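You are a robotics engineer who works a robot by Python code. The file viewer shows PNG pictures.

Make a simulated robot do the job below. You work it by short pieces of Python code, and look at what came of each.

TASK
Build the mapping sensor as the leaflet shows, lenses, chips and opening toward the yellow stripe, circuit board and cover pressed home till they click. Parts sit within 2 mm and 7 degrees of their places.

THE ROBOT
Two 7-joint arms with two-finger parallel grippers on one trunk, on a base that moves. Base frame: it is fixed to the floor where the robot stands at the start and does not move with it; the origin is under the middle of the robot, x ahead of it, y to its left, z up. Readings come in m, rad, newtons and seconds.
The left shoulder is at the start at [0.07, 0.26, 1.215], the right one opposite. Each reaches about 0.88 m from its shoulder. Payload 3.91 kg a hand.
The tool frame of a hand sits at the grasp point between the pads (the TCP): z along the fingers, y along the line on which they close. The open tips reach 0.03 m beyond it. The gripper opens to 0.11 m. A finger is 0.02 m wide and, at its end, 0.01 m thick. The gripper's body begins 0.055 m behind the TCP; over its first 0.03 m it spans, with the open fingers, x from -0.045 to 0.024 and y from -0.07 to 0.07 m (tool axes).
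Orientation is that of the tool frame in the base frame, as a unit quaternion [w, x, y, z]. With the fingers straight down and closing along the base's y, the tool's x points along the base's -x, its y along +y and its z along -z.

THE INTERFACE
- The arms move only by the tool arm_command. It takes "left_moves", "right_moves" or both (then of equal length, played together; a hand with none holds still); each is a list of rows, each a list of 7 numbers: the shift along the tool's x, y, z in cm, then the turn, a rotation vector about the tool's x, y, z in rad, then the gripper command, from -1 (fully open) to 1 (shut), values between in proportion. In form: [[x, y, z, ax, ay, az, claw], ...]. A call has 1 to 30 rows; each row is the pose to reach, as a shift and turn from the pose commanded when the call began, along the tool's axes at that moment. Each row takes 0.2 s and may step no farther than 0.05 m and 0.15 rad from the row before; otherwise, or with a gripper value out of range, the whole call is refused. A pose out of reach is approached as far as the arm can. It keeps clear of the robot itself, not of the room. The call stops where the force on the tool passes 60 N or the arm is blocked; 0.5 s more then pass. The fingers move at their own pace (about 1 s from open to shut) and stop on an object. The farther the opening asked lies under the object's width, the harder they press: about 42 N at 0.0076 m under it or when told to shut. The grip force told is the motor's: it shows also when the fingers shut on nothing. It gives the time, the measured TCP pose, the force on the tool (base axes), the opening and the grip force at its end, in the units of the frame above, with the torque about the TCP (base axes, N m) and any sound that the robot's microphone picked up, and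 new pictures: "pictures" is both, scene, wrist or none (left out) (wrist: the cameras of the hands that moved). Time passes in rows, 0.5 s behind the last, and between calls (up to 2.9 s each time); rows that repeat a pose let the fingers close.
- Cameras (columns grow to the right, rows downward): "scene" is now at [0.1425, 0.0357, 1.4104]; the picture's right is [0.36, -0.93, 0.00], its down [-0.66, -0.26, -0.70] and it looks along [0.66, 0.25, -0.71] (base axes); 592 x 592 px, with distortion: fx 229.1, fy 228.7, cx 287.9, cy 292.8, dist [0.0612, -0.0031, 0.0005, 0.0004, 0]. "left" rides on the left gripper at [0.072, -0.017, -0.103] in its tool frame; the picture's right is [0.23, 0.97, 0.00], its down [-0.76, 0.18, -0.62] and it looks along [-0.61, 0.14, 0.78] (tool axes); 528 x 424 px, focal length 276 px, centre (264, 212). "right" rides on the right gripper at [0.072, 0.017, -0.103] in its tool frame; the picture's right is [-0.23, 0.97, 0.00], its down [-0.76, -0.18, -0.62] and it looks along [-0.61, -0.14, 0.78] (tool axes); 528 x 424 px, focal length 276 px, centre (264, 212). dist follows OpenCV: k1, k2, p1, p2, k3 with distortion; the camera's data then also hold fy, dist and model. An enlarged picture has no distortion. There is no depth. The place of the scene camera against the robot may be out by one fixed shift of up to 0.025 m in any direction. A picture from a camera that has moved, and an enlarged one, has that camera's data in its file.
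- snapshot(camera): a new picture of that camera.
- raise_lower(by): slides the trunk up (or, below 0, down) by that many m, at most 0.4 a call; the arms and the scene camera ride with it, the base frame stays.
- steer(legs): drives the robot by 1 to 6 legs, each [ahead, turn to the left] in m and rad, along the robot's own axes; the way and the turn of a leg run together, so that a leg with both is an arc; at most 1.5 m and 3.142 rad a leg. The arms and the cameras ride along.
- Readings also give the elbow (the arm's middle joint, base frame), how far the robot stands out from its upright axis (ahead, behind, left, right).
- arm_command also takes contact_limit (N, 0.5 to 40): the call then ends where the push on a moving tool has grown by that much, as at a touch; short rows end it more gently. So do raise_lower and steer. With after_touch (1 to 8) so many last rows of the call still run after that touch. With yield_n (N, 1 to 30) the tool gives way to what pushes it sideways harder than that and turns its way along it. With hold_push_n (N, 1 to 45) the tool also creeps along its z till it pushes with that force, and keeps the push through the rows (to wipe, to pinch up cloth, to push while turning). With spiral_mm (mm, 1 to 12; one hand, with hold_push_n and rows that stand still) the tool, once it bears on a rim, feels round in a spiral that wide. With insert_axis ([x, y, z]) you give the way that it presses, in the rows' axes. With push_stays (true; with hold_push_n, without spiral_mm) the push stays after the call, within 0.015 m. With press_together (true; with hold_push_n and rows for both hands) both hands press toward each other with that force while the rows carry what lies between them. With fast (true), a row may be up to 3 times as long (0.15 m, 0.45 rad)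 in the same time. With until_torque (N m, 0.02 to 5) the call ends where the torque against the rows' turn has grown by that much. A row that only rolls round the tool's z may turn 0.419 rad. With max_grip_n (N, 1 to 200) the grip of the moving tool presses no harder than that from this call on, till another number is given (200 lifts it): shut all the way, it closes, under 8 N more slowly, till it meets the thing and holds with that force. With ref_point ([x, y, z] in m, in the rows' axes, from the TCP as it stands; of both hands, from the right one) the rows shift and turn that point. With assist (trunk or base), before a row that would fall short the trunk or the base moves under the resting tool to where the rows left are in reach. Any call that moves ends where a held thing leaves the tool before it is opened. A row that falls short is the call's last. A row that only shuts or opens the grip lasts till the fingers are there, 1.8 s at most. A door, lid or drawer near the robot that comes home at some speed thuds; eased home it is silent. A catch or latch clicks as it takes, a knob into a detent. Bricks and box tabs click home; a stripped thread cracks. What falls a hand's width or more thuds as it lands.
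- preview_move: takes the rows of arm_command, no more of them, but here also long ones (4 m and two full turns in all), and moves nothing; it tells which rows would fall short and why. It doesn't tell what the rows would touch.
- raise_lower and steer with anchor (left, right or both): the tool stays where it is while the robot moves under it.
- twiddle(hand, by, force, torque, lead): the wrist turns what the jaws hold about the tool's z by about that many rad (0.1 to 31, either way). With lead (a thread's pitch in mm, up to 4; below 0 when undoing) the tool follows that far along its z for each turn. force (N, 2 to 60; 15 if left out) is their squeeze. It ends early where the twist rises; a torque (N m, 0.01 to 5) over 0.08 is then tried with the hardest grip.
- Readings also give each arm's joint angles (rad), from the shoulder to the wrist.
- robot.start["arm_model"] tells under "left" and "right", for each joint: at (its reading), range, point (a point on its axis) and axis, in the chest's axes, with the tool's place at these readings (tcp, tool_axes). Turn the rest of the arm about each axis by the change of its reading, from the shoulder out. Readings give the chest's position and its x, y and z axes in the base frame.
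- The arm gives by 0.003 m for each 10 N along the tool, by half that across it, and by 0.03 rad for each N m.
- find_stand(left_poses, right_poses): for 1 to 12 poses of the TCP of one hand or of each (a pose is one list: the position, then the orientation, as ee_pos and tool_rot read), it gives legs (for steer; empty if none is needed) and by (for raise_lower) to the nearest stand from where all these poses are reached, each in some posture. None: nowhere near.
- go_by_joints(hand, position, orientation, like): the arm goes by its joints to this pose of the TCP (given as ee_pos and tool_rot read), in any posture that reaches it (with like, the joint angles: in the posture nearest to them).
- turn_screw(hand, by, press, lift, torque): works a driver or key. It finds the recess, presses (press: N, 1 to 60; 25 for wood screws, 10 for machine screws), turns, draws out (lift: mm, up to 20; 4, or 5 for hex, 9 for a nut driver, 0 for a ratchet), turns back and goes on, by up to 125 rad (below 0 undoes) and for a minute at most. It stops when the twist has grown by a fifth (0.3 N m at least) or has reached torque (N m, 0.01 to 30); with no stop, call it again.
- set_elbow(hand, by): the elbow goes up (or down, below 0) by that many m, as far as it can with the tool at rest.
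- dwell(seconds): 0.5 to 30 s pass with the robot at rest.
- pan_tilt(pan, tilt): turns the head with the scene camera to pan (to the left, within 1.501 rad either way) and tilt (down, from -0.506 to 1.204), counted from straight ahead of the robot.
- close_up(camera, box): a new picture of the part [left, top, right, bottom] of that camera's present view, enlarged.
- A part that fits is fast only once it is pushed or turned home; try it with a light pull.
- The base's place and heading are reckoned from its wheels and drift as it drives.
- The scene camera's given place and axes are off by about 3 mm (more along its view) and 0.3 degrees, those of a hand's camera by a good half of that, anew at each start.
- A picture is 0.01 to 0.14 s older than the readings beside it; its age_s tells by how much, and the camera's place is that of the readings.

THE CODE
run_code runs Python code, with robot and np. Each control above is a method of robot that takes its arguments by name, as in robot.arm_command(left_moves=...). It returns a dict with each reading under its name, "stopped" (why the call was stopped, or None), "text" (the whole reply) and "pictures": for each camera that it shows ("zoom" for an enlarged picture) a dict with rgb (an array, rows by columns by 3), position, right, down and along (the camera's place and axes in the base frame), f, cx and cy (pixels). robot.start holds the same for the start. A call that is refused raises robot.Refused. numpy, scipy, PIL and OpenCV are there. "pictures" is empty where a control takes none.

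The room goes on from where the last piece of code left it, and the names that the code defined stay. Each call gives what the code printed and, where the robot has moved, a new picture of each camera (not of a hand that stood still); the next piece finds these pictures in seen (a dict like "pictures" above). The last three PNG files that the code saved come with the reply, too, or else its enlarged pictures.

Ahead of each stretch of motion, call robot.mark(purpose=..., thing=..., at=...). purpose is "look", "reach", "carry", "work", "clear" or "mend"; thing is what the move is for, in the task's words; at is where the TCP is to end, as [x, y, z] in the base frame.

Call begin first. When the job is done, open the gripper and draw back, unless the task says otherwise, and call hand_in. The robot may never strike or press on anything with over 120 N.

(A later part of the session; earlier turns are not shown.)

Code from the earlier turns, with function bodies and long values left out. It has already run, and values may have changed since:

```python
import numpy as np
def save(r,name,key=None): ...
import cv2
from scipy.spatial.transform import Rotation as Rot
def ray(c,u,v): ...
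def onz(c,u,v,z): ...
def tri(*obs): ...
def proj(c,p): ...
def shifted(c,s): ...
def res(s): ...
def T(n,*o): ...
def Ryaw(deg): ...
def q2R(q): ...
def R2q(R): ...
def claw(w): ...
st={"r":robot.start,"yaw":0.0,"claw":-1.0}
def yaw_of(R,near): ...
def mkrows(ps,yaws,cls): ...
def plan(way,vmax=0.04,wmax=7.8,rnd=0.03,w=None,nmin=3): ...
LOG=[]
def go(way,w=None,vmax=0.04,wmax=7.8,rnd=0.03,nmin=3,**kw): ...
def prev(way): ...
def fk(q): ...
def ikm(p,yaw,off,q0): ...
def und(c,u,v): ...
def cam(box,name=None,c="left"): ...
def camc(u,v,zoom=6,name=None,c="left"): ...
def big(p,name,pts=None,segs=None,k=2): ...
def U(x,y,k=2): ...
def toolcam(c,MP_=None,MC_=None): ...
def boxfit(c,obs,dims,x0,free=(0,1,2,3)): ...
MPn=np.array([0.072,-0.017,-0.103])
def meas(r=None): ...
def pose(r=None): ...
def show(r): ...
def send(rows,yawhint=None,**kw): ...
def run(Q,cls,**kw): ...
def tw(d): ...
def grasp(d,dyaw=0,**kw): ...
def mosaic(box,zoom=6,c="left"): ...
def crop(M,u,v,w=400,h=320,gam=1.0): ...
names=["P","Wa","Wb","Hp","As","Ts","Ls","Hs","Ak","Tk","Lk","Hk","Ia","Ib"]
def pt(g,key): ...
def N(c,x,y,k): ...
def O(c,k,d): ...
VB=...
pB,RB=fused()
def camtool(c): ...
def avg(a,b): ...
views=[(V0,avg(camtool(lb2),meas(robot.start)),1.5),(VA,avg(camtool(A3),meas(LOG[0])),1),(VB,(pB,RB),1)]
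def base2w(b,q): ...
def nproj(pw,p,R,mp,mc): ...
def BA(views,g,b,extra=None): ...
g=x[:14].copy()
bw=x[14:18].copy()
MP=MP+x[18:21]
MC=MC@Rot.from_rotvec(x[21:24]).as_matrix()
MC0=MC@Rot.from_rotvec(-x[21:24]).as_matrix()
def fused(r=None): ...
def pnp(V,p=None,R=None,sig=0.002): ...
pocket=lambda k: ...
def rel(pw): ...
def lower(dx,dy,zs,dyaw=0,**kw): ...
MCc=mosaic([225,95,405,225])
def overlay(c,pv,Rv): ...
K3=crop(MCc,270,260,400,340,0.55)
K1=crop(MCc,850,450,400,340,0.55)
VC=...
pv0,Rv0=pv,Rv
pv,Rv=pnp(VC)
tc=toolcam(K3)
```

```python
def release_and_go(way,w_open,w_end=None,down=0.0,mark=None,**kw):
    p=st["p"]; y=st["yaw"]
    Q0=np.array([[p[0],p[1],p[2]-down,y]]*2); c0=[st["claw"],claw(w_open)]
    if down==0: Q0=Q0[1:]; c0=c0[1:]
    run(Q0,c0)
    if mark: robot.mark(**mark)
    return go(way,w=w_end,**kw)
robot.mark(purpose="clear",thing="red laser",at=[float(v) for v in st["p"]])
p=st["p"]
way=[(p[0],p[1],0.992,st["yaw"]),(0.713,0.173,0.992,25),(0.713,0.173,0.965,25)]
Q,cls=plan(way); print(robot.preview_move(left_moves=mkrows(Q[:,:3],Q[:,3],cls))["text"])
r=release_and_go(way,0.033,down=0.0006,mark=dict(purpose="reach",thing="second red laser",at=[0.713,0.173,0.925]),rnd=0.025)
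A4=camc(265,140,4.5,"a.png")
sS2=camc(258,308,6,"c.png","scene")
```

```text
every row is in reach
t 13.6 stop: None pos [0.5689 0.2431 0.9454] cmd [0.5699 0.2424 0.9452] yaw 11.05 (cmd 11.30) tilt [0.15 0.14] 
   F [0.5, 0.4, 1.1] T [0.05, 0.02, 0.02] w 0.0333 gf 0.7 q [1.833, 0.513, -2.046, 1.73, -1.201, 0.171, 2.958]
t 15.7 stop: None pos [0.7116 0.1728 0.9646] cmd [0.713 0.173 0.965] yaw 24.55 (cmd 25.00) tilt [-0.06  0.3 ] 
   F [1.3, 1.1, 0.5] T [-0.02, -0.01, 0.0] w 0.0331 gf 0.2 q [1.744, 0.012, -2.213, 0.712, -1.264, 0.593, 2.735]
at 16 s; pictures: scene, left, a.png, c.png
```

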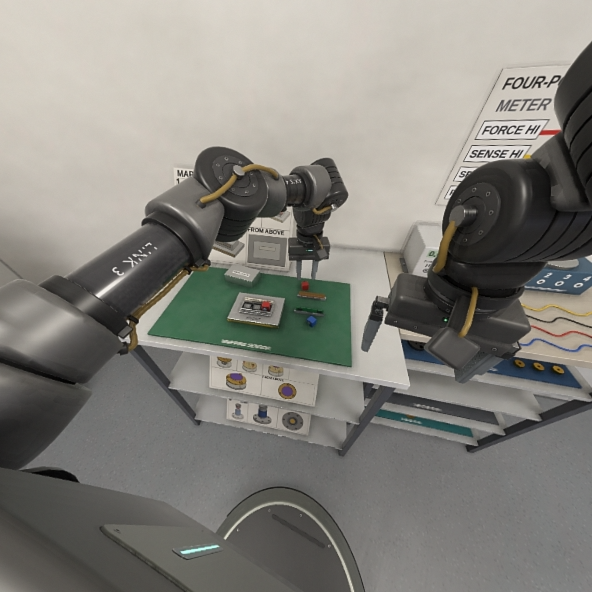

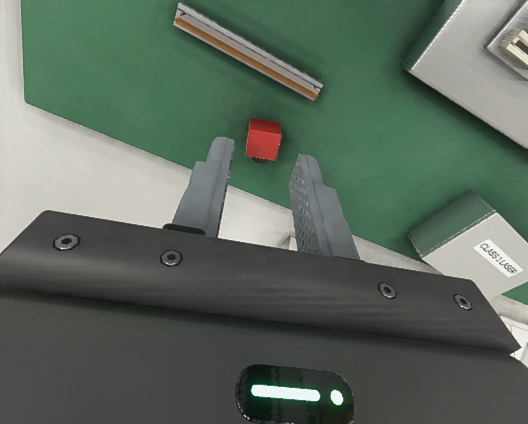

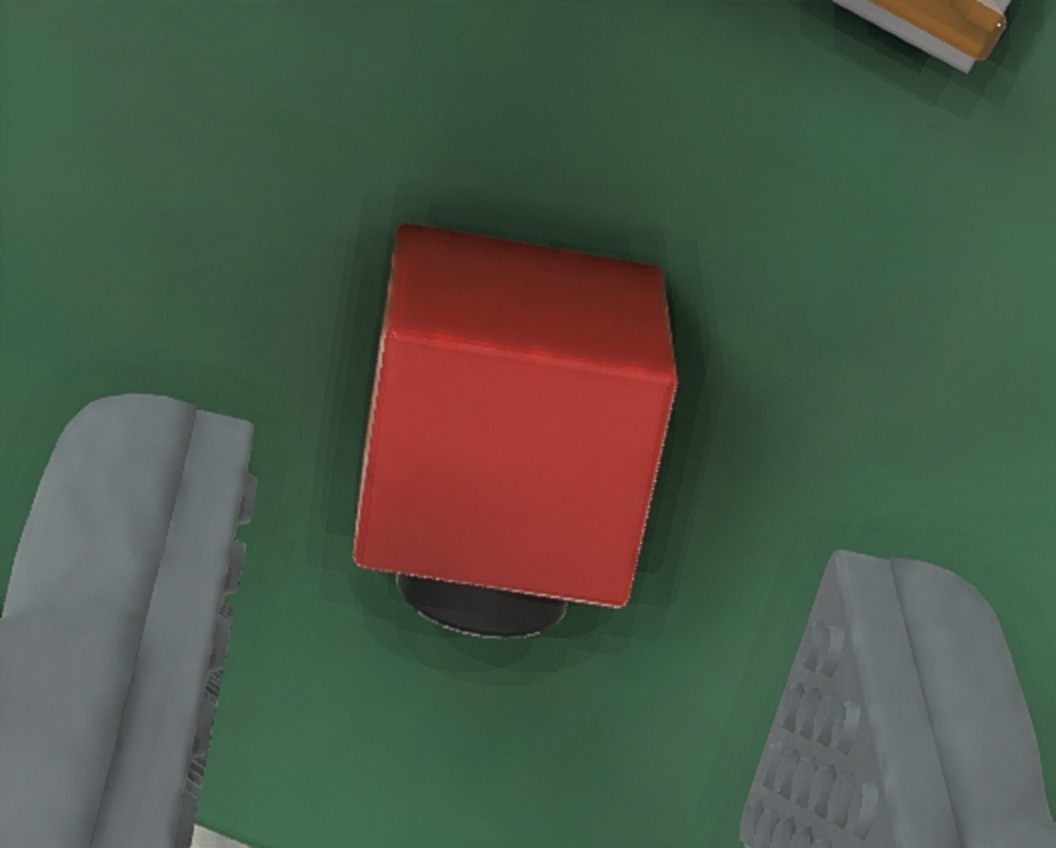

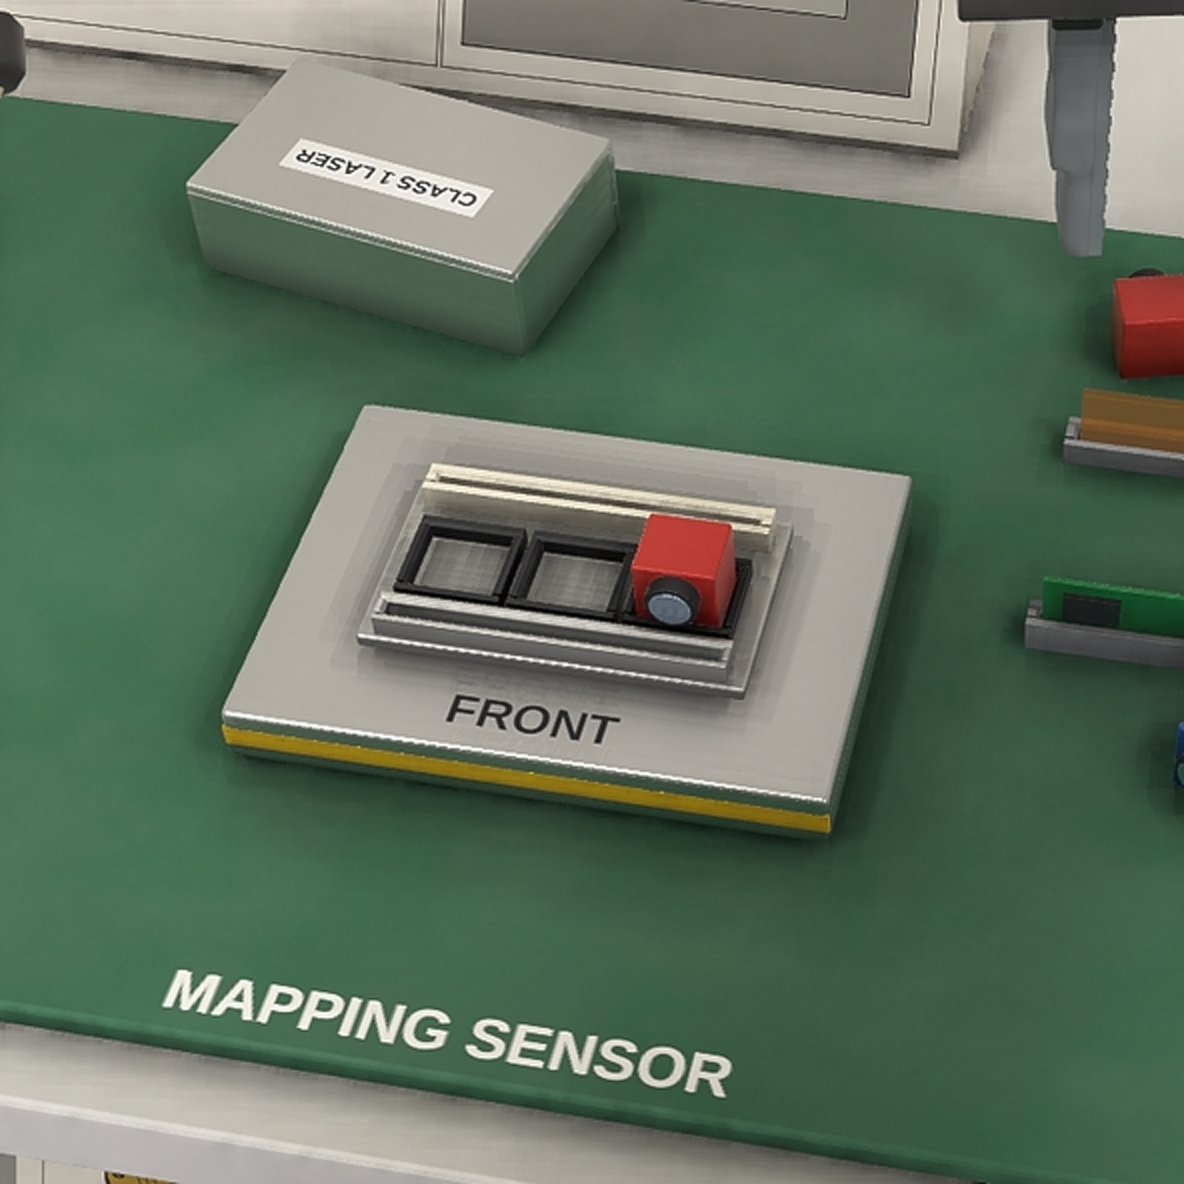

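```python
obs=[((.5,-.5,0),U(386,330)),((.5,.5,0),U(678,378)),((-.5,.5,0),U(627,608)),((-.5,-.5,0),U(353,566)),((.5,-.5,1),U(398,222)),((.5,.5,1),U(662,267))]
X,e=boxfit(toolcam(A4),obs,np.array([.018,.02,.02]),[0,0,0.058,0]); print(X,np.degrees(X[3]),np.round(e,1))
F4=camc(250,55,3,"b.png"); F4["fused"]=fused()
d=[X[0],X[1],X[2]-0.019]
robot.mark(purpose="reach",thing="second red laser",at=[float(v) for v in tw(d)])
r=grasp(d,-np.degrees(X[3]),max_grip_n=20)
G2=camc(265,170,5,"a.png")
```

```text
[-0.0025  0.0007  0.0595 -0.0607] -3.476638756466408 [ 0.4 -1.  -0.5 -1.3 -0.5  0.5  0.1  0.6 -0.   0.8  0.7  0.6]
t 18.2 stop: None pos [0.7134 0.1745 0.9243] cmd [0.715  0.1747 0.9245] yaw 28.24 (cmd 28.48) tilt [-0.01  0.06] 
   F [0.3, -0.5, 0.2] T [0.01, -0.02, -0.01] w 0.0192 gf 20.0 q [1.662, 0.005, -2.197, 0.656, -1.234, 0.546, 2.779]
at 18 s; pictures: scene, left, b.png, a.png
```

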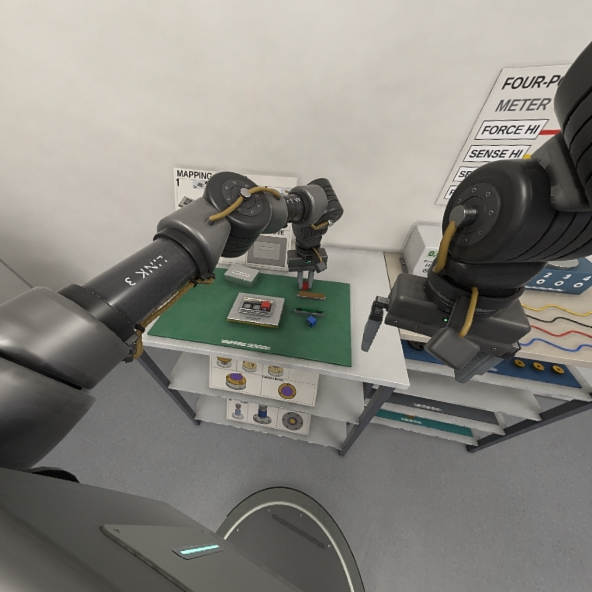

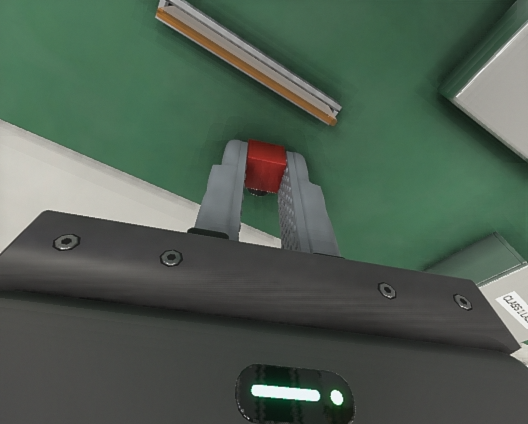

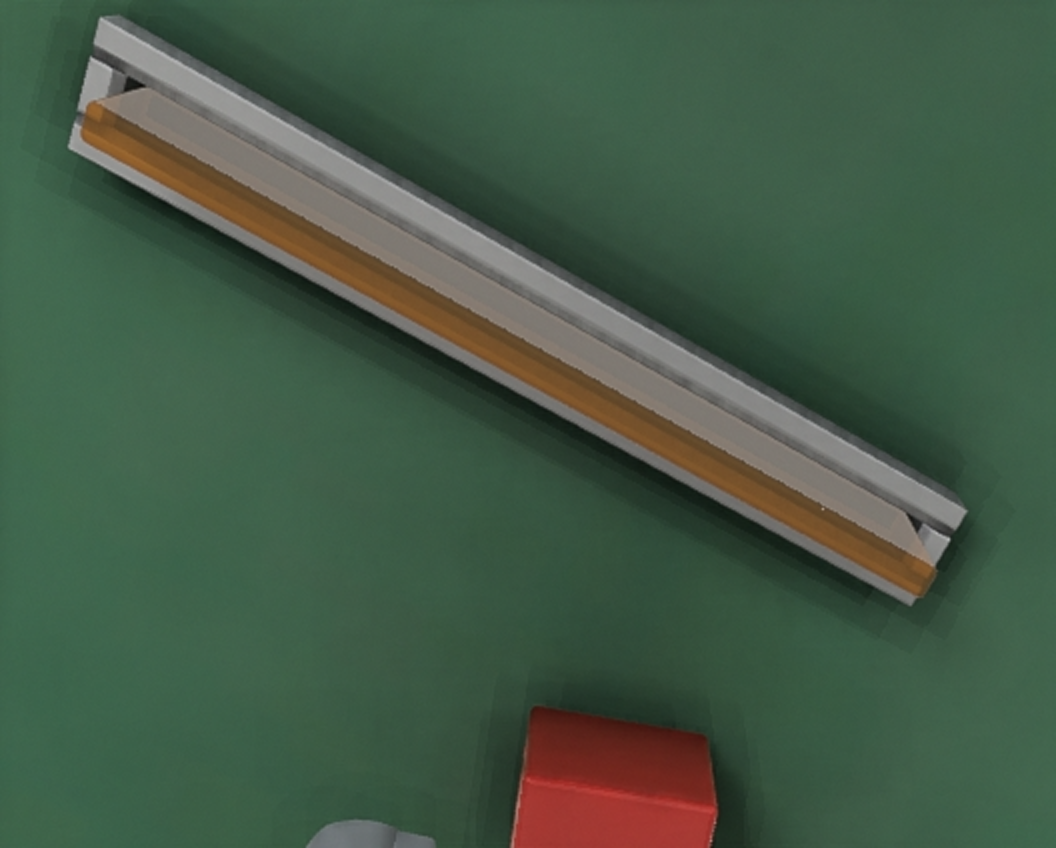

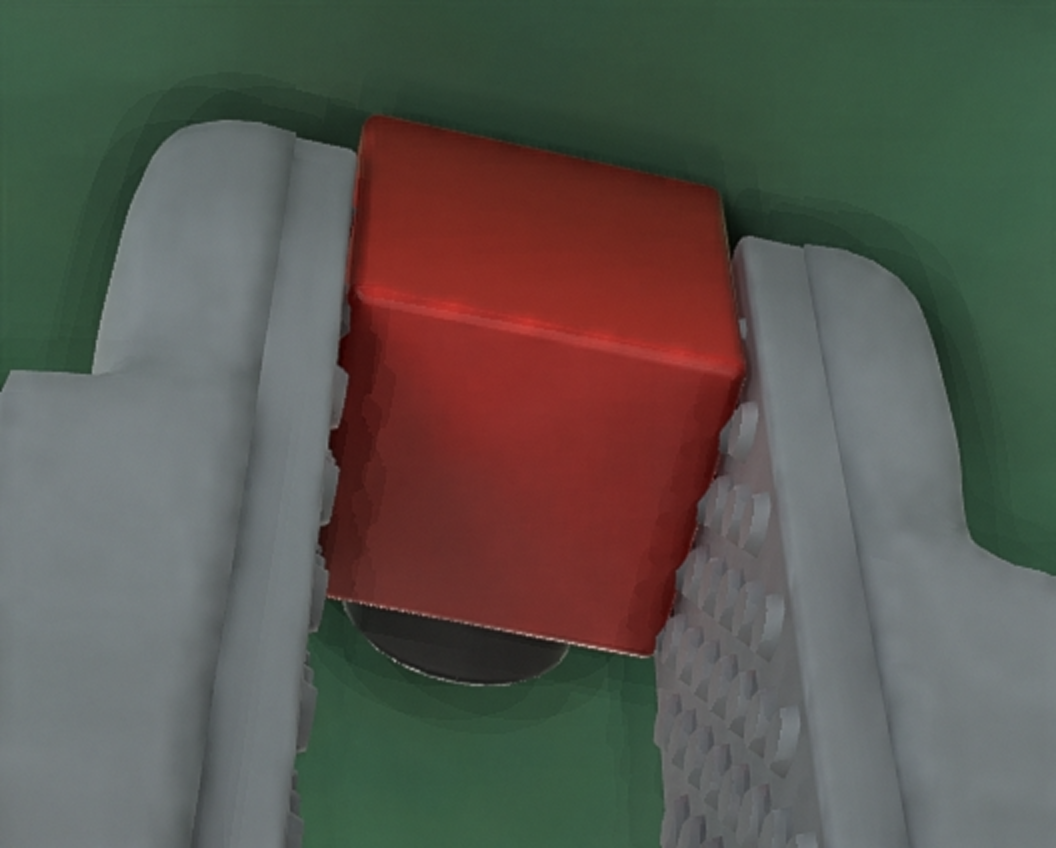

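```python
obs=[((.5,-.5,0),U(355,294)),((.5,.5,0),U(746,372)),((-.5,.5,0),U(652,659)),((.5,-.5,1),U(366,112)),((.5,.5,1),U(722,188))]
XG,e=boxfit(toolcam(G2),obs,np.array([.018,.02,.02]),[0,0,0.018,0]); print(XG,np.degrees(XG[3]),np.round(e,1))
t=pocket(1); p=st["p"]; y=st["yaw"]; ye=np.degrees(bw[3])-180
way=[(p[0],p[1],0.950,y-2),(p[0]-0.01,p[1]+0.008,0.985,y-25),(t[0],t[1],0.98,ye+14),(t[0],t[1],0.9555,ye)]
Q,cls=plan(way,wmax=8.45,rnd=0.02,vmax=0.03); print(len(Q)); print(robot.preview_move(left_moves=mkrows(Q[:,:3],Q[:,3],cls)[:30])["text"])
if len(Q)<=30:
    robot.mark(purpose="carry",thing="second red laser",at=[float(t[0]),float(t[1]),0.946])
    r=run(Q,cls)
    MD=mosaic([215,85,410,215]); big(MD,"d.png",k=1)
    sS2=camc(258,308,6,"c.png","scene")
```

```text
[-0.0005  0.0003  0.0191 -0.0023] -0.13349355033449162 [-2.2 -3.6  0.2 -1.6  1.1  0.7  0.9  2.4  0.3  2.7]
26
every row is in reach
t 23.9 stop: None pos [0.5573 0.2996 0.9543] cmd [0.558  0.2979 0.9555] yaw -168.84 (cmd -168.72) tilt [-0.01  0.24] 
   F [-0.2, -0.3, -0.3] T [-0.03, 0.01, -0.02] w 0.0192 gf 20.2 q [1.946, 0.618, -2.199, 1.792, -1.114, 0.215, -0.248]
at 24 s; pictures: scene, left, d.png, c.png
```

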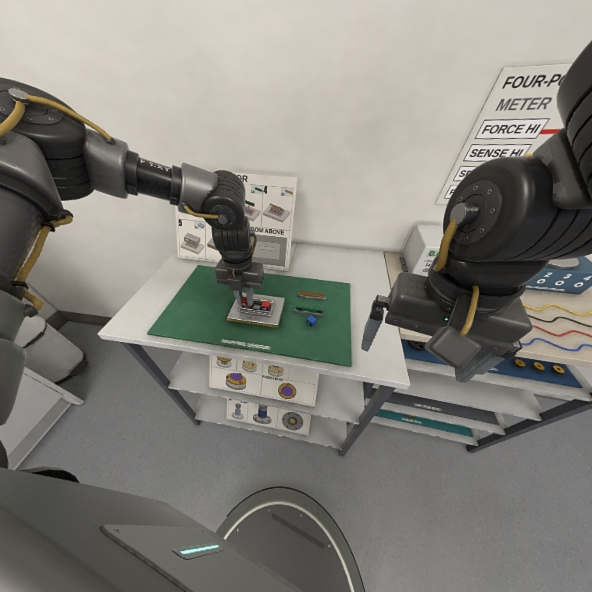

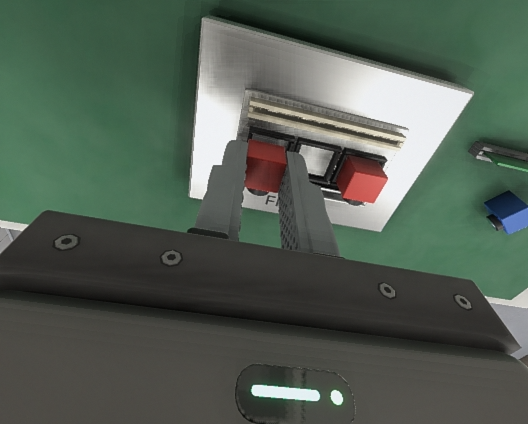

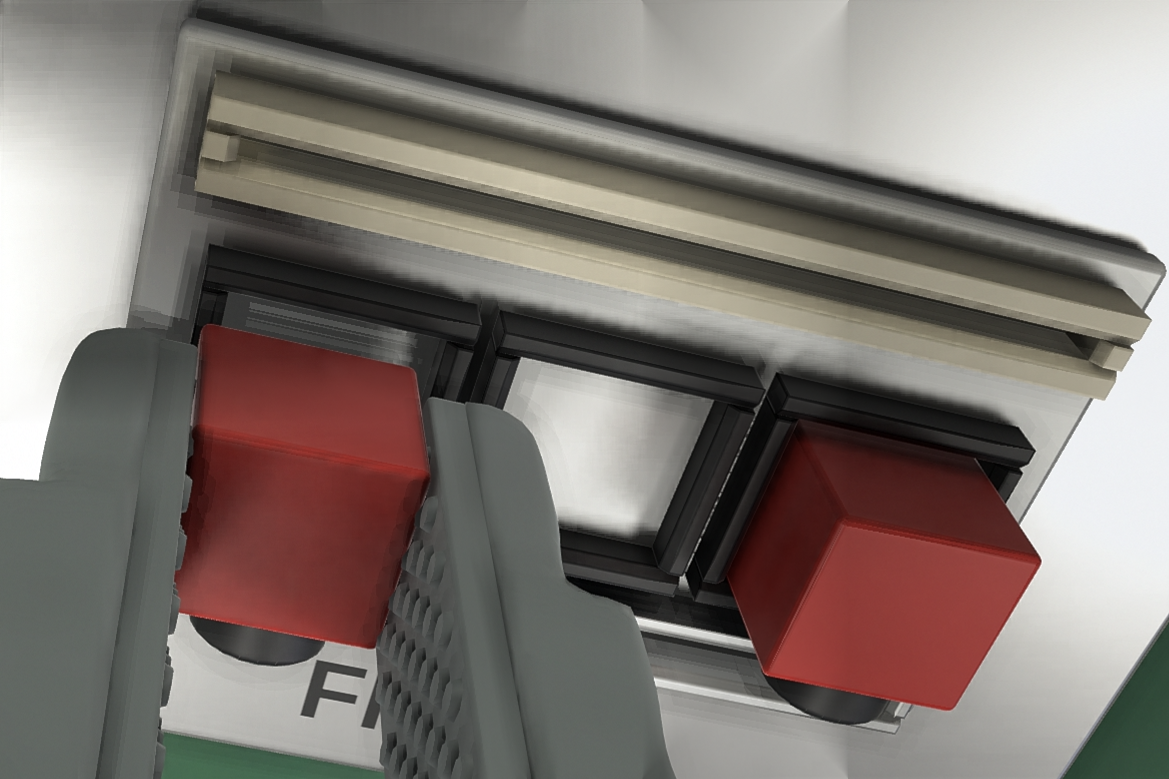

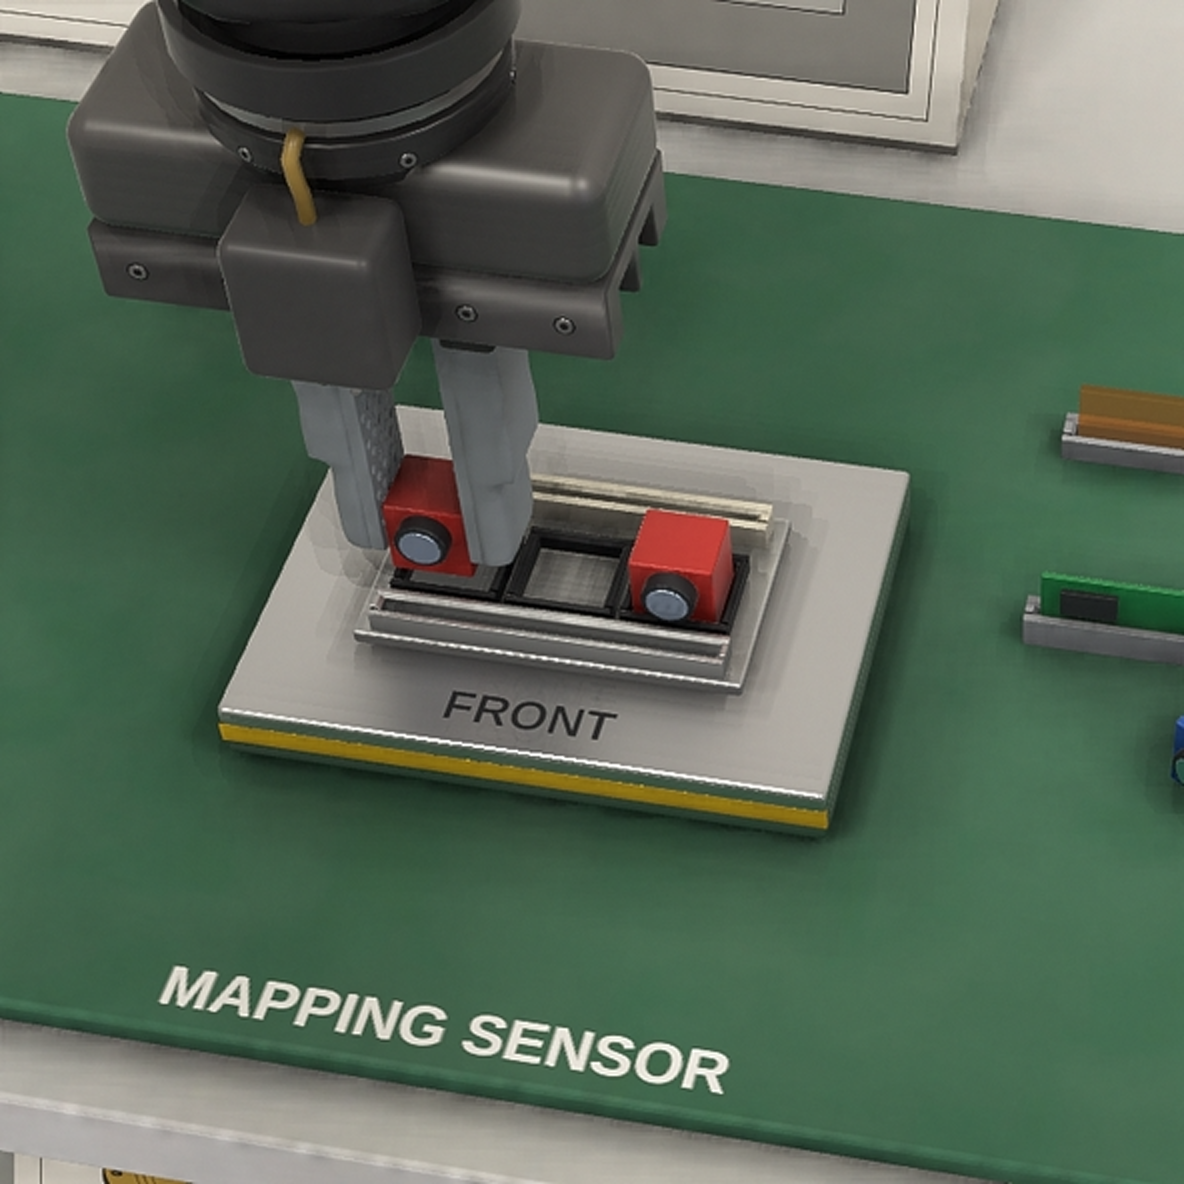

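```python
K3=crop(MD,350,220,400,340,0.55); big(K3,"a.png",k=3)
K1=crop(MD,950,420,440,340,0.55); big(K1,"b.png",k=3)
```

```text
at 24 s; pictures: a.png, b.png
```

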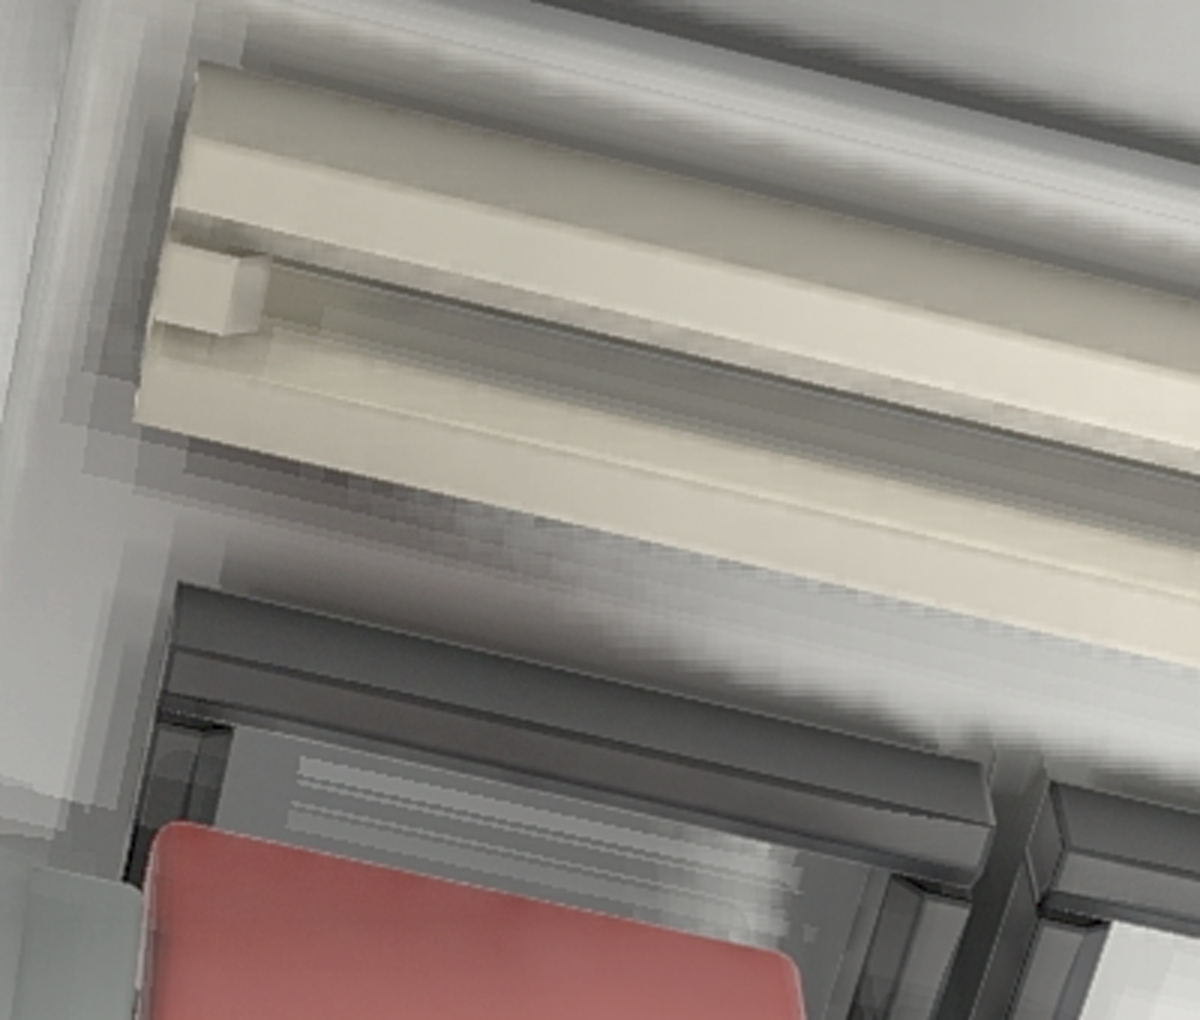

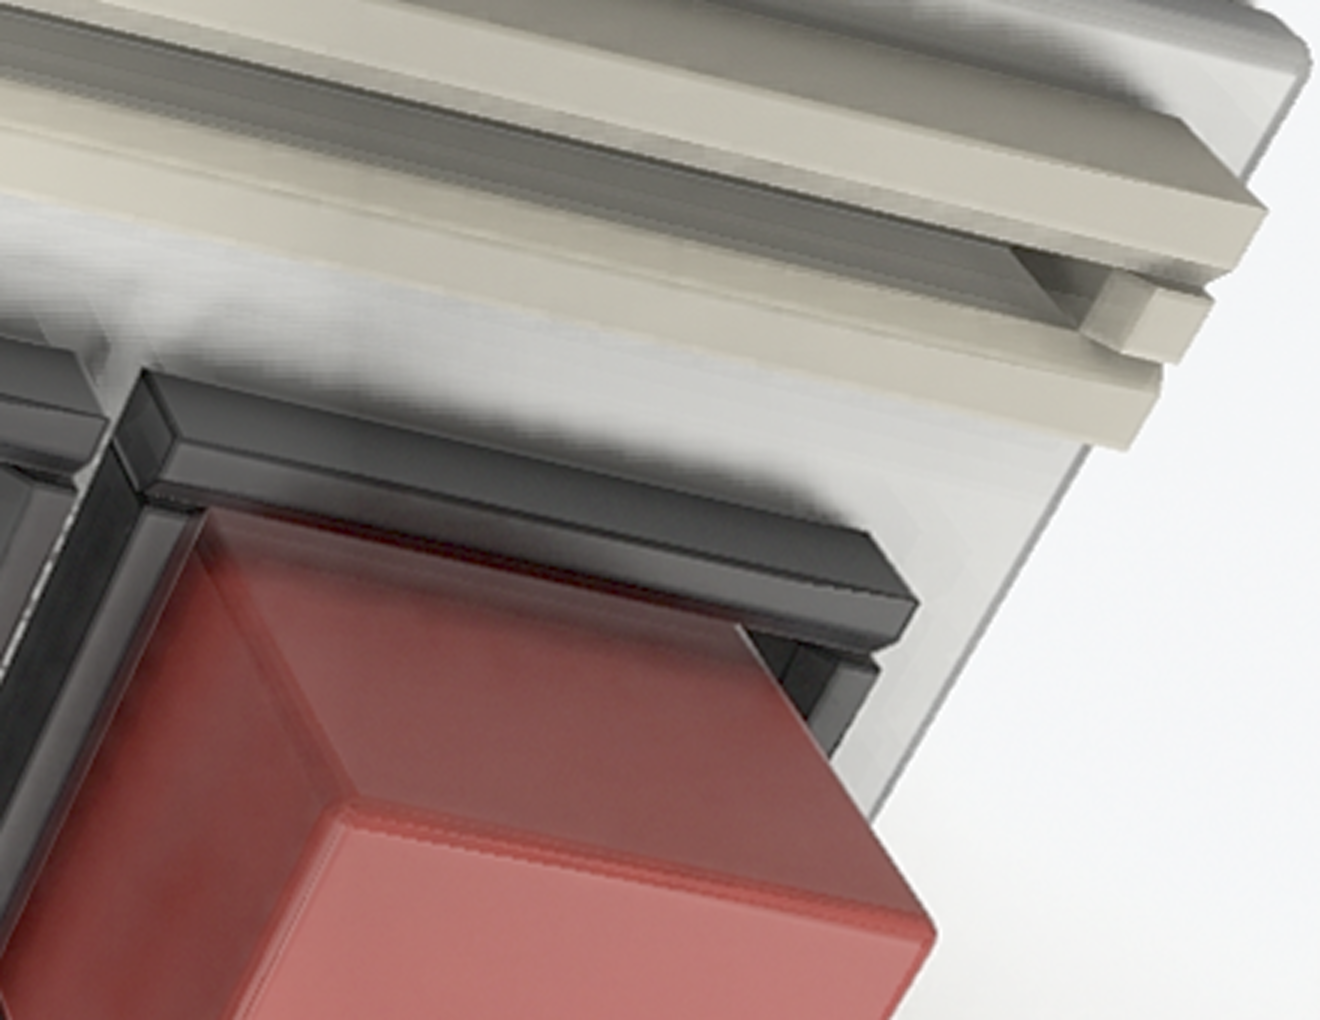

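```python
VD=O(K3,3,{"sock:BLt":(188,133),"sock:BLb":(198,61),"sock:FLt":(133,421),"pL:BLt":(171,645),"pL:BLb":(178,583),"pL:BRt":(991,825),"pL:BRb":(981,765),"pM:BLt":(1062,847),"pM:BLb":(1052,783)})
VD+=O(K1,3,{"sock:BRt":(1269,209),"sock:BRb":(1180,118),"sock:FRt":(1127,451),"pR:BLt":(177,437),"pR:BLb":(146,370),"pR:BRt":(920,602),"pR:BRb":(868,533),"pM:BRt":(107,418),"pM:BRb":(72,352)})
VD+=O(MD,1,{"slot:FRt":(895,734),"pM:FRt":(677,597)})
def camtool(c):
    R=np.array([c["right"],c["down"],c["along"]]).T@MC0; return np.array(c["position"])-R@MPn,R
VB=[o for o in VB if o[0]!="slot:FLb"]
iC=[i for i,r_ in enumerate(LOG) if r_["stopped"]][0]
views=[views[0],views[1],(VB,(pB,RB),1),(VC,avg(camtool(MCc),meas(LOG[iC])),1),(VD,fused(),1)]
s=BA(views,g,bw); x=s.x
print(dict(zip(names,[float(v) for v in np.round(x[:14]*1000,2)]))); print("base",x[14:17],np.degrees(x[17])); print("mount",x[18:21]*1000,np.degrees(x[21:24])); print(np.round(x[24:].reshape(-1,6)*1000,2)); print(np.round(s.fun[-46:],1))
g=x[:14].copy(); bw=x[14:18].copy(); MP=MP+x[18:21]; MC=MC@Rot.from_rotvec(x[21:24]).as_matrix()
pv,Rv=pnp(VD)
print("pocket L floor in tool",rel(pocket(1)),"yaw",yaw_of(Rv,-169)+180-np.degrees(bw[3]),Rv[:,2])
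tc=toolcam(K3)
for z in (0.037,0.038,0.039):
    a=onz(tc,*U(160,818,3),z); b=onz(tc,*U(797,956,3),z); print(z,a,b,np.linalg.norm(a-b))
print("red1 top",[Rv@onz(toolcam(MD),u,v,rel(pocket(-1))[2]-0.02)+pv-pocket(-1) for u,v in [(843,519),(1042,561),(951,712),(762,672)]])
```

```text
{'P': 28.02, 'Wa': 11.86, 'Wb': 12.84, 'Hp': 4.83, 'As': 18.49, 'Ts': 4.07, 'Ls': 42.58, 'Hs': 5.92, 'Ak': -23.04, 'Tk': 4.08, 'Lk': 43.3, 'Hk': 6.86, 'Ia': 9.4, 'Ib': 10.41}
base [0.564  0.2702 0.9089] 11.190482599637287
mount [-0.1181 -0.0158  0.0071] [-0.0122  0.0564 -0.0293]
[[ 0.31 -0.19 -0.19  0.23 -0.16 -1.19]
 [ 0.37 -0.08  0.02  0.01 -0.17 -0.21]
 [ 0.02 -0.02 -0.08 -0.05  0.   -0.4 ]
 [-0.63  0.11 -0.33  0.16  0.11  0.15]
 [-0.03  0.08  0.63  0.3   0.08  0.97]]
[-0.1  0.1  1.   0.2  0.1  0.6  0.2  0.6 -0.  -0.1 -0.2 -0.2 -0.  -0.  -0.1  0.3  0.5  1.8 -0.9 -0.   1.4 -0.6 -0.7 -0.8  0.  -0.2  0.2 -0.3  0.
 -0.3  0.2 -0.4 -1.3 -0.5 -0.4  0.2  0.1 -0.1  0.5  1.1  1.3  0.6  0.4  0.8 -5.3 -1. ]
pnp d [-0.03  0.08  0.64  0.35  0.13  1.04] res [ 0.2  0.5  0.  -0.1 -0.1 -0.2  0.  -0.1 -0.1  0.2  0.4  1.4 -0.7 -0.   1.1 -0.5 -0.6 -0.6 -0.  -0.1  0.1 -0.2 -0.  -0.2  0.2 -0.3 -1.  -0.4 -0.3
  0.2  0.  -0.   0.4  0.9  1.   0.5  0.3  0.6 -4.3 -0.8]
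pocket L floor in tool [0.0011 0.0023 0.0461] yaw 0.03272635284110059 [-0.0043  0.0001 -1.    ]
0.037 [ 0.0094 -0.01    0.037 ] [0.0094 0.0097 0.037 ] 0.01964664284880236
0.038 [ 0.009  -0.0099  0.038 ] [0.009  0.0099 0.038 ] 0.019786987846587313
0.039 [ 0.0085 -0.0099  0.039 ] [0.0086 0.01   0.039 ] 0.01992733284437227
red1 top [array([0.0059, 0.0109, 0.02  ]), array([ 0.0097, -0.0082,  0.02  ]), array([-0.0075, -0.0115,  0.02  ]), array([-0.0111,  0.008 ,  0.02  ])]
at 24 s; pictures: none, as the robot has not moved
```

```python
def track(M0,V,M1,hs=26,sr=70):
    a=cv2.cvtColor(M0["rgb"],cv2.COLOR_RGB2GRAY).astype(np.float32); b=cv2.cvtColor(M1["rgb"],cv2.COLOR_RGB2GRAY).astype(np.float32)
    a=np.sqrt(cv2.GaussianBlur(a,(0,0),1)); b=np.sqrt(cv2.GaussianBlur(b,(0,0),1)); out=[]
    for key,n,f_ in V:
        u,v=M0["cx"]+M0["f"]*n[0],M0["cy"]+M0["f"]*n[1]; u1,v1=M1["cx"]+M1["f"]*n[0],M1["cy"]+M1["f"]*n[1]
        T_=cv2.getRectSubPix(a,(2*hs+1,2*hs+1),(float(u),float(v))); S_=cv2.getRectSubPix(b,(2*(hs+sr)+1,2*(hs+sr)+1),(float(u1),float(v1)))
        m=cv2.matchTemplate(S_,T_,cv2.TM_CCOEFF_NORMED); j,i=np.unravel_index(m.argmax(),m.shape)
        if m.max()<0.85 or min(i,j)==0 or max(i,j)==2*sr: continue
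        di=0.5*(m[j,i-1]-m[j,i+1])/(m[j,i-1]-2*m[j,i]+m[j,i+1]); dj=0.5*(m[j-1,i]-m[j+1,i])/(m[j-1,i]-2*m[j,i]+m[j+1,i])
        out.append((key,n+np.array([i+di-sr,j+dj-sr])/M1["f"],M1["f"]))
    return out
robot.mark(purpose="carry",thing="second red laser",at=[float(v) for v in tw([0.001,0.002,0.009])])
r=lower(0.001,0.0019,[1,2.2,3.2],contact_limit=6)
MD2=mosaic([215,85,410,215]); VD2=track(MD,[o for o in VD if o[0][-1]=="t"],MD2); print([o[0] for o in VD2])
pv,Rv=pnp(VD2); print("pocket L floor in tool",rel(pocket(1)),"yaw",yaw_of(Rv,-169)+180-np.degrees(bw[3]))
big(crop(MD2,350,260,400,340,0.55),"a.png",k=2)
```

```text
t 25.0 stop: None pos [0.5581 0.2972 0.9522] cmd [0.5593 0.2962 0.9523] yaw -169.23 (cmd -168.72) tilt [-0.    0.29] 
   F [-0.3, 1.1, -1.0] T [0.0, 0.02, -0.01] w 0.0192 gf 20.1 q [1.939, 0.611, -2.199, 1.789, -1.11, 0.211, -0.251]
['pL:BLt', 'pL:BRt', 'pM:BLt', 'sock:BRt', 'sock:FRt', 'pR:BLt', 'pR:BRt', 'pM:BRt', 'slot:FRt', 'pM:FRt']
pnp d [-0.07 -0.23  0.09  0.22  0.36  0.5 ] res [-0.5 -0.1  0.3  1.4  1.1 -0.7  0.  -0.3 -0.2 -0.1  0.3 -0.2 -0.5  0.   0.1  1.   0.7  0.5 -4.8 -0.9]
pocket L floor in tool [ 0.0009 -0.0006  0.0434] yaw -0.39053320454412166
at 25 s; pictures: scene, a.png
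```

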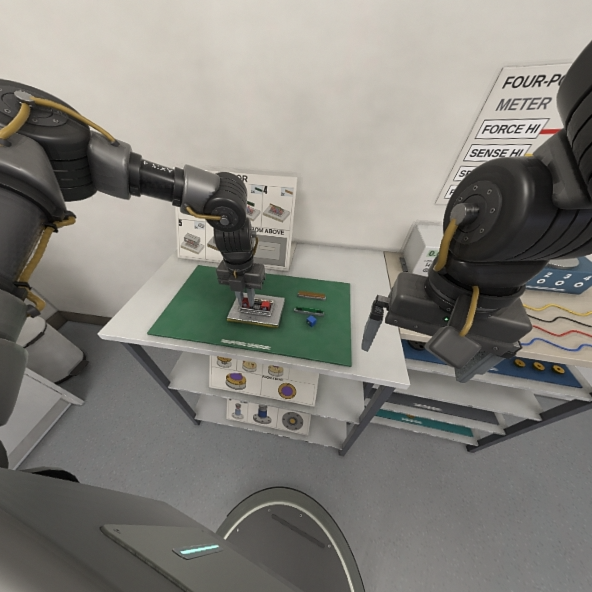

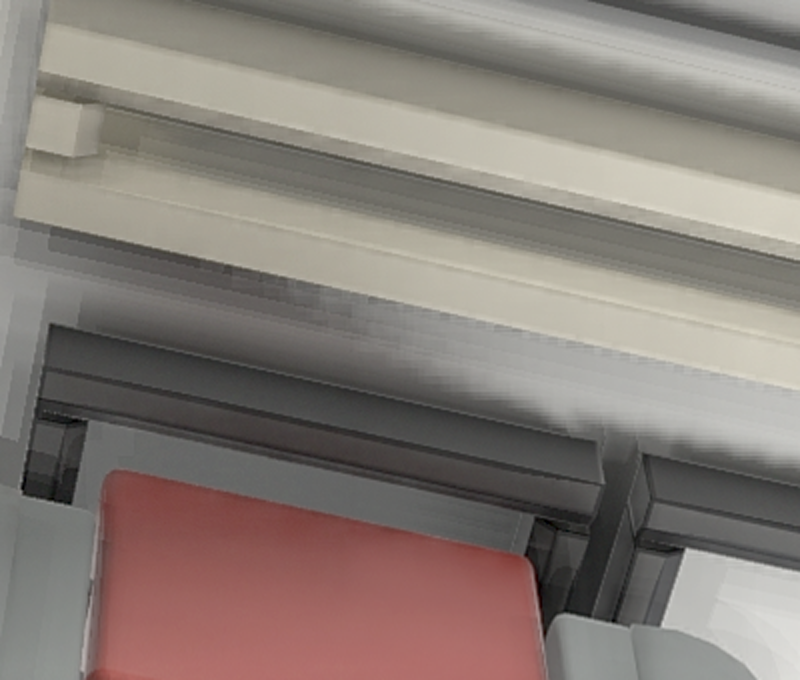

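```python
r=lower(0.0005,-0.0003,[1,2.2,3.5,4.7,5.8,6.7],dyaw=0.2,contact_limit=6)
MD3=mosaic([215,85,410,215]); VD3=track(MD2,VD2,MD3)
pv,Rv=pnp(VD3); print("pocket L floor in tool",rel(pocket(1)),"yaw",yaw_of(Rv,-169)+180-np.degrees(bw[3]))
big(MD3,"a.png",k=1)
BL=camc(495,195,5,"b.png"); BL["v"]=(pv,Rv)
```

```text
t 26.4 stop: None pos [0.5598 0.2973 0.9464] cmd [0.5597 0.2966 0.9456] yaw -168.67 (cmd -168.52) tilt [-0.06  0.27] 
   F [-0.1, 1.0, 1.4] T [0.0, 0.0, 0.01] w 0.0192 gf 20.5 q [1.925, 0.609, -2.199, 1.78, -1.105, 0.202, -0.248]
pnp d [-0.82  0.06  0.76  2.58 -1.05 -0.64] res [-0.4 -0.2  0.1  1.7  0.2 -0.1  0.5  0.2  0.7 -0.5 -0.8 -0.1  0.2  0.6 -0.8 -1.1]
pocket L floor in tool [-0.0002 -0.0003  0.0383] yaw 0.10784460655923134
at 26 s; pictures: scene, left, a.png, b.png
```

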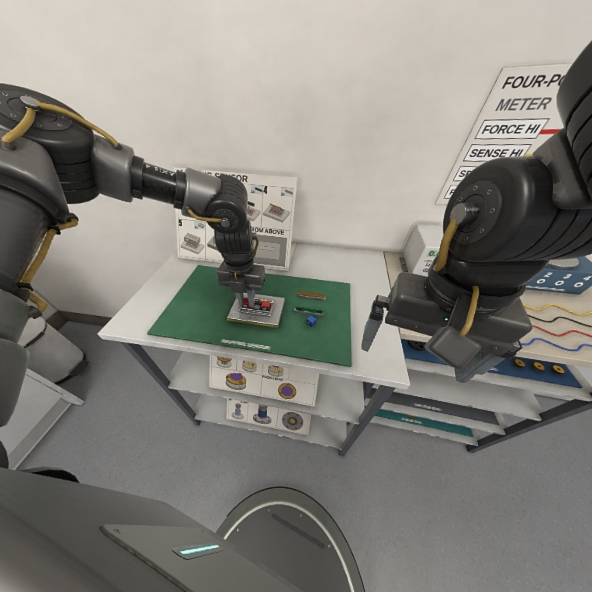

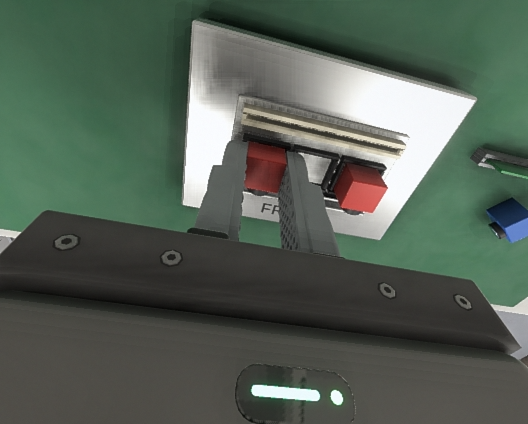

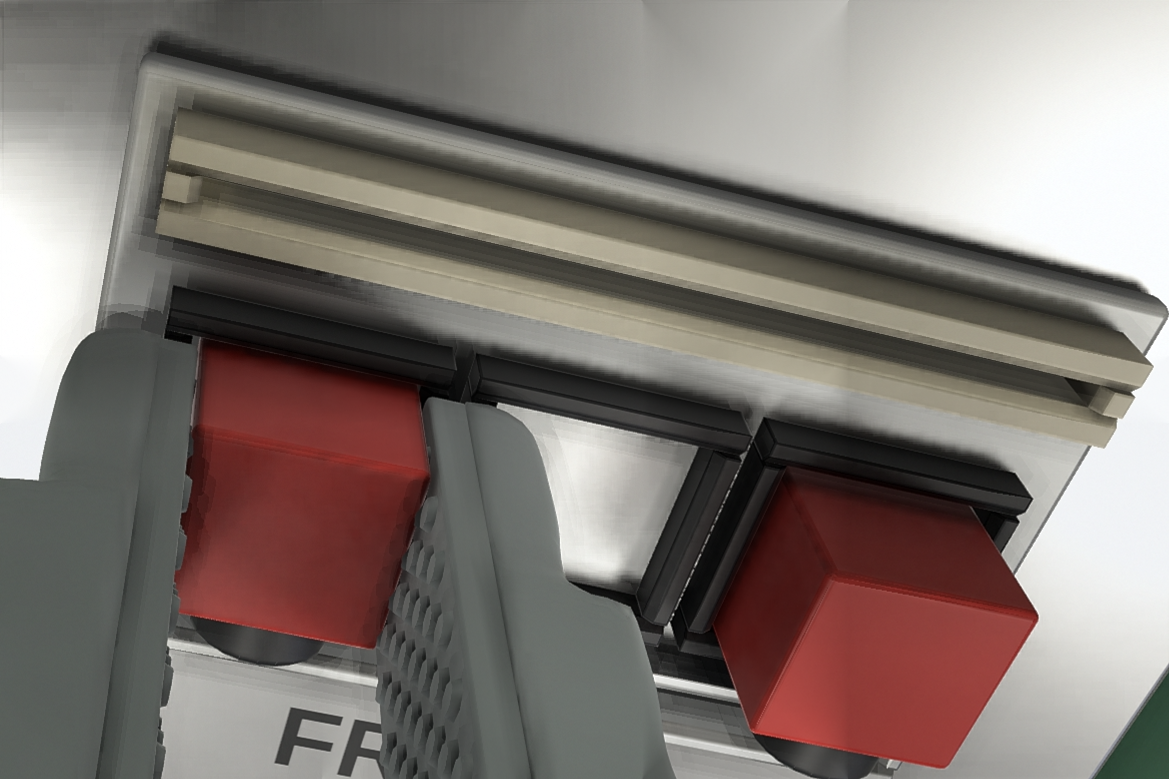

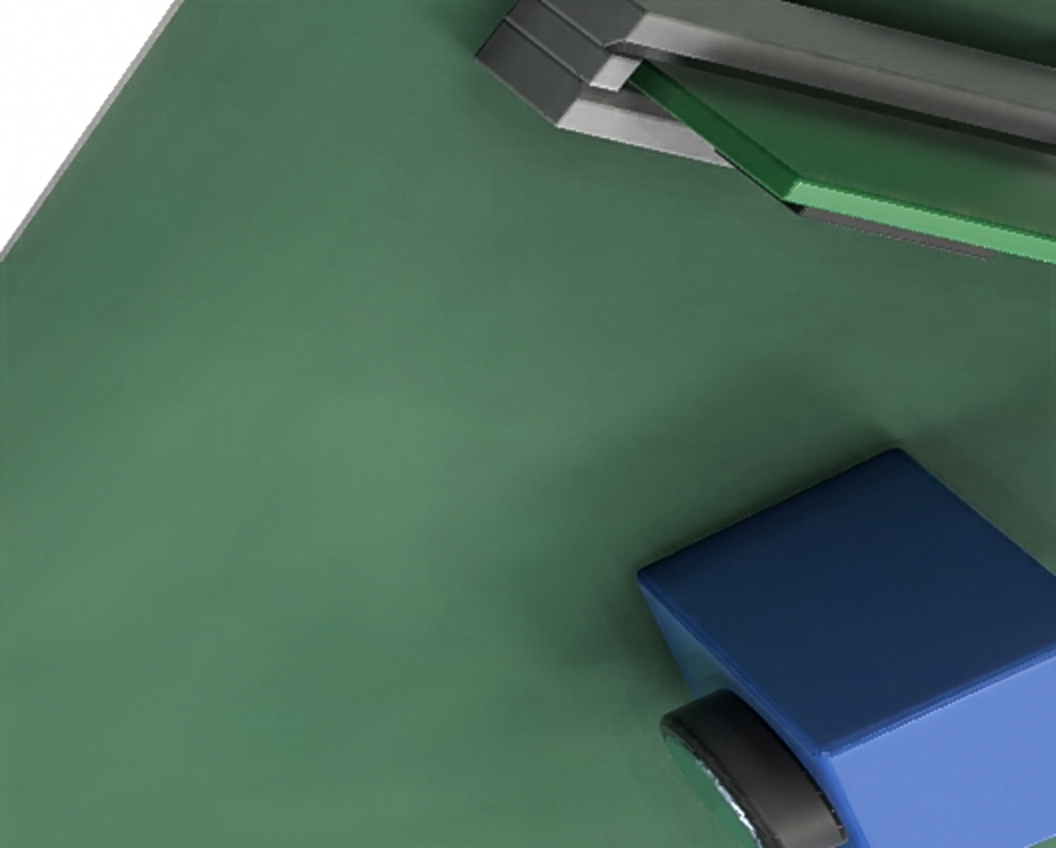

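```python
robot.mark(purpose="clear",thing="second red laser",at=[float(v) for v in st["p"]])
p=st["p"]
way=[(p[0],p[1],0.992,st["yaw"]),(0.5798,0.110,0.992,-114),(0.5798,0.110,0.965,-114)]
Q,cls=plan(way); print(robot.preview_move(left_moves=mkrows(Q[:,:3],Q[:,3],cls))["text"])
r=release_and_go(way,0.032,w_end=0.036,down=0.0005,mark=dict(purpose="reach",thing="blue laser",at=[0.58,0.110,0.926]),rnd=0.025)
A5=camc(265,140,4.5,"a.png")
sS2=camc(258,308,6,"c.png","scene")
```

```text
every row is in reach
t 27.1 stop: None pos [0.5595 0.2966 0.9457] cmd [0.5597 0.2966 0.9451] yaw -168.64 (cmd -168.52) tilt [-0.06  0.34] 
   F [-1.9, 0.5, 3.1] T [-0.04, -0.03, 0.0] w 0.0321 gf 0.1 q [1.923, 0.611, -2.199, 1.78, -1.103, 0.201, -0.248]
t 29.6 stop: None pos [0.5785 0.1094 0.9635] cmd [0.5798 0.11   0.965 ] yaw -114.22 (cmd -114.00) tilt [-0.3   0.18] 
   F [0.8, 0.0, 0.1] T [0.01, -0.04, 0.01] w 0.0359 gf 0.0 q [1.841, 0.201, -2.004, 1.587, -1.185, 0.264, 0.955]
at 30 s; pictures: scene, left, a.png, c.png
```

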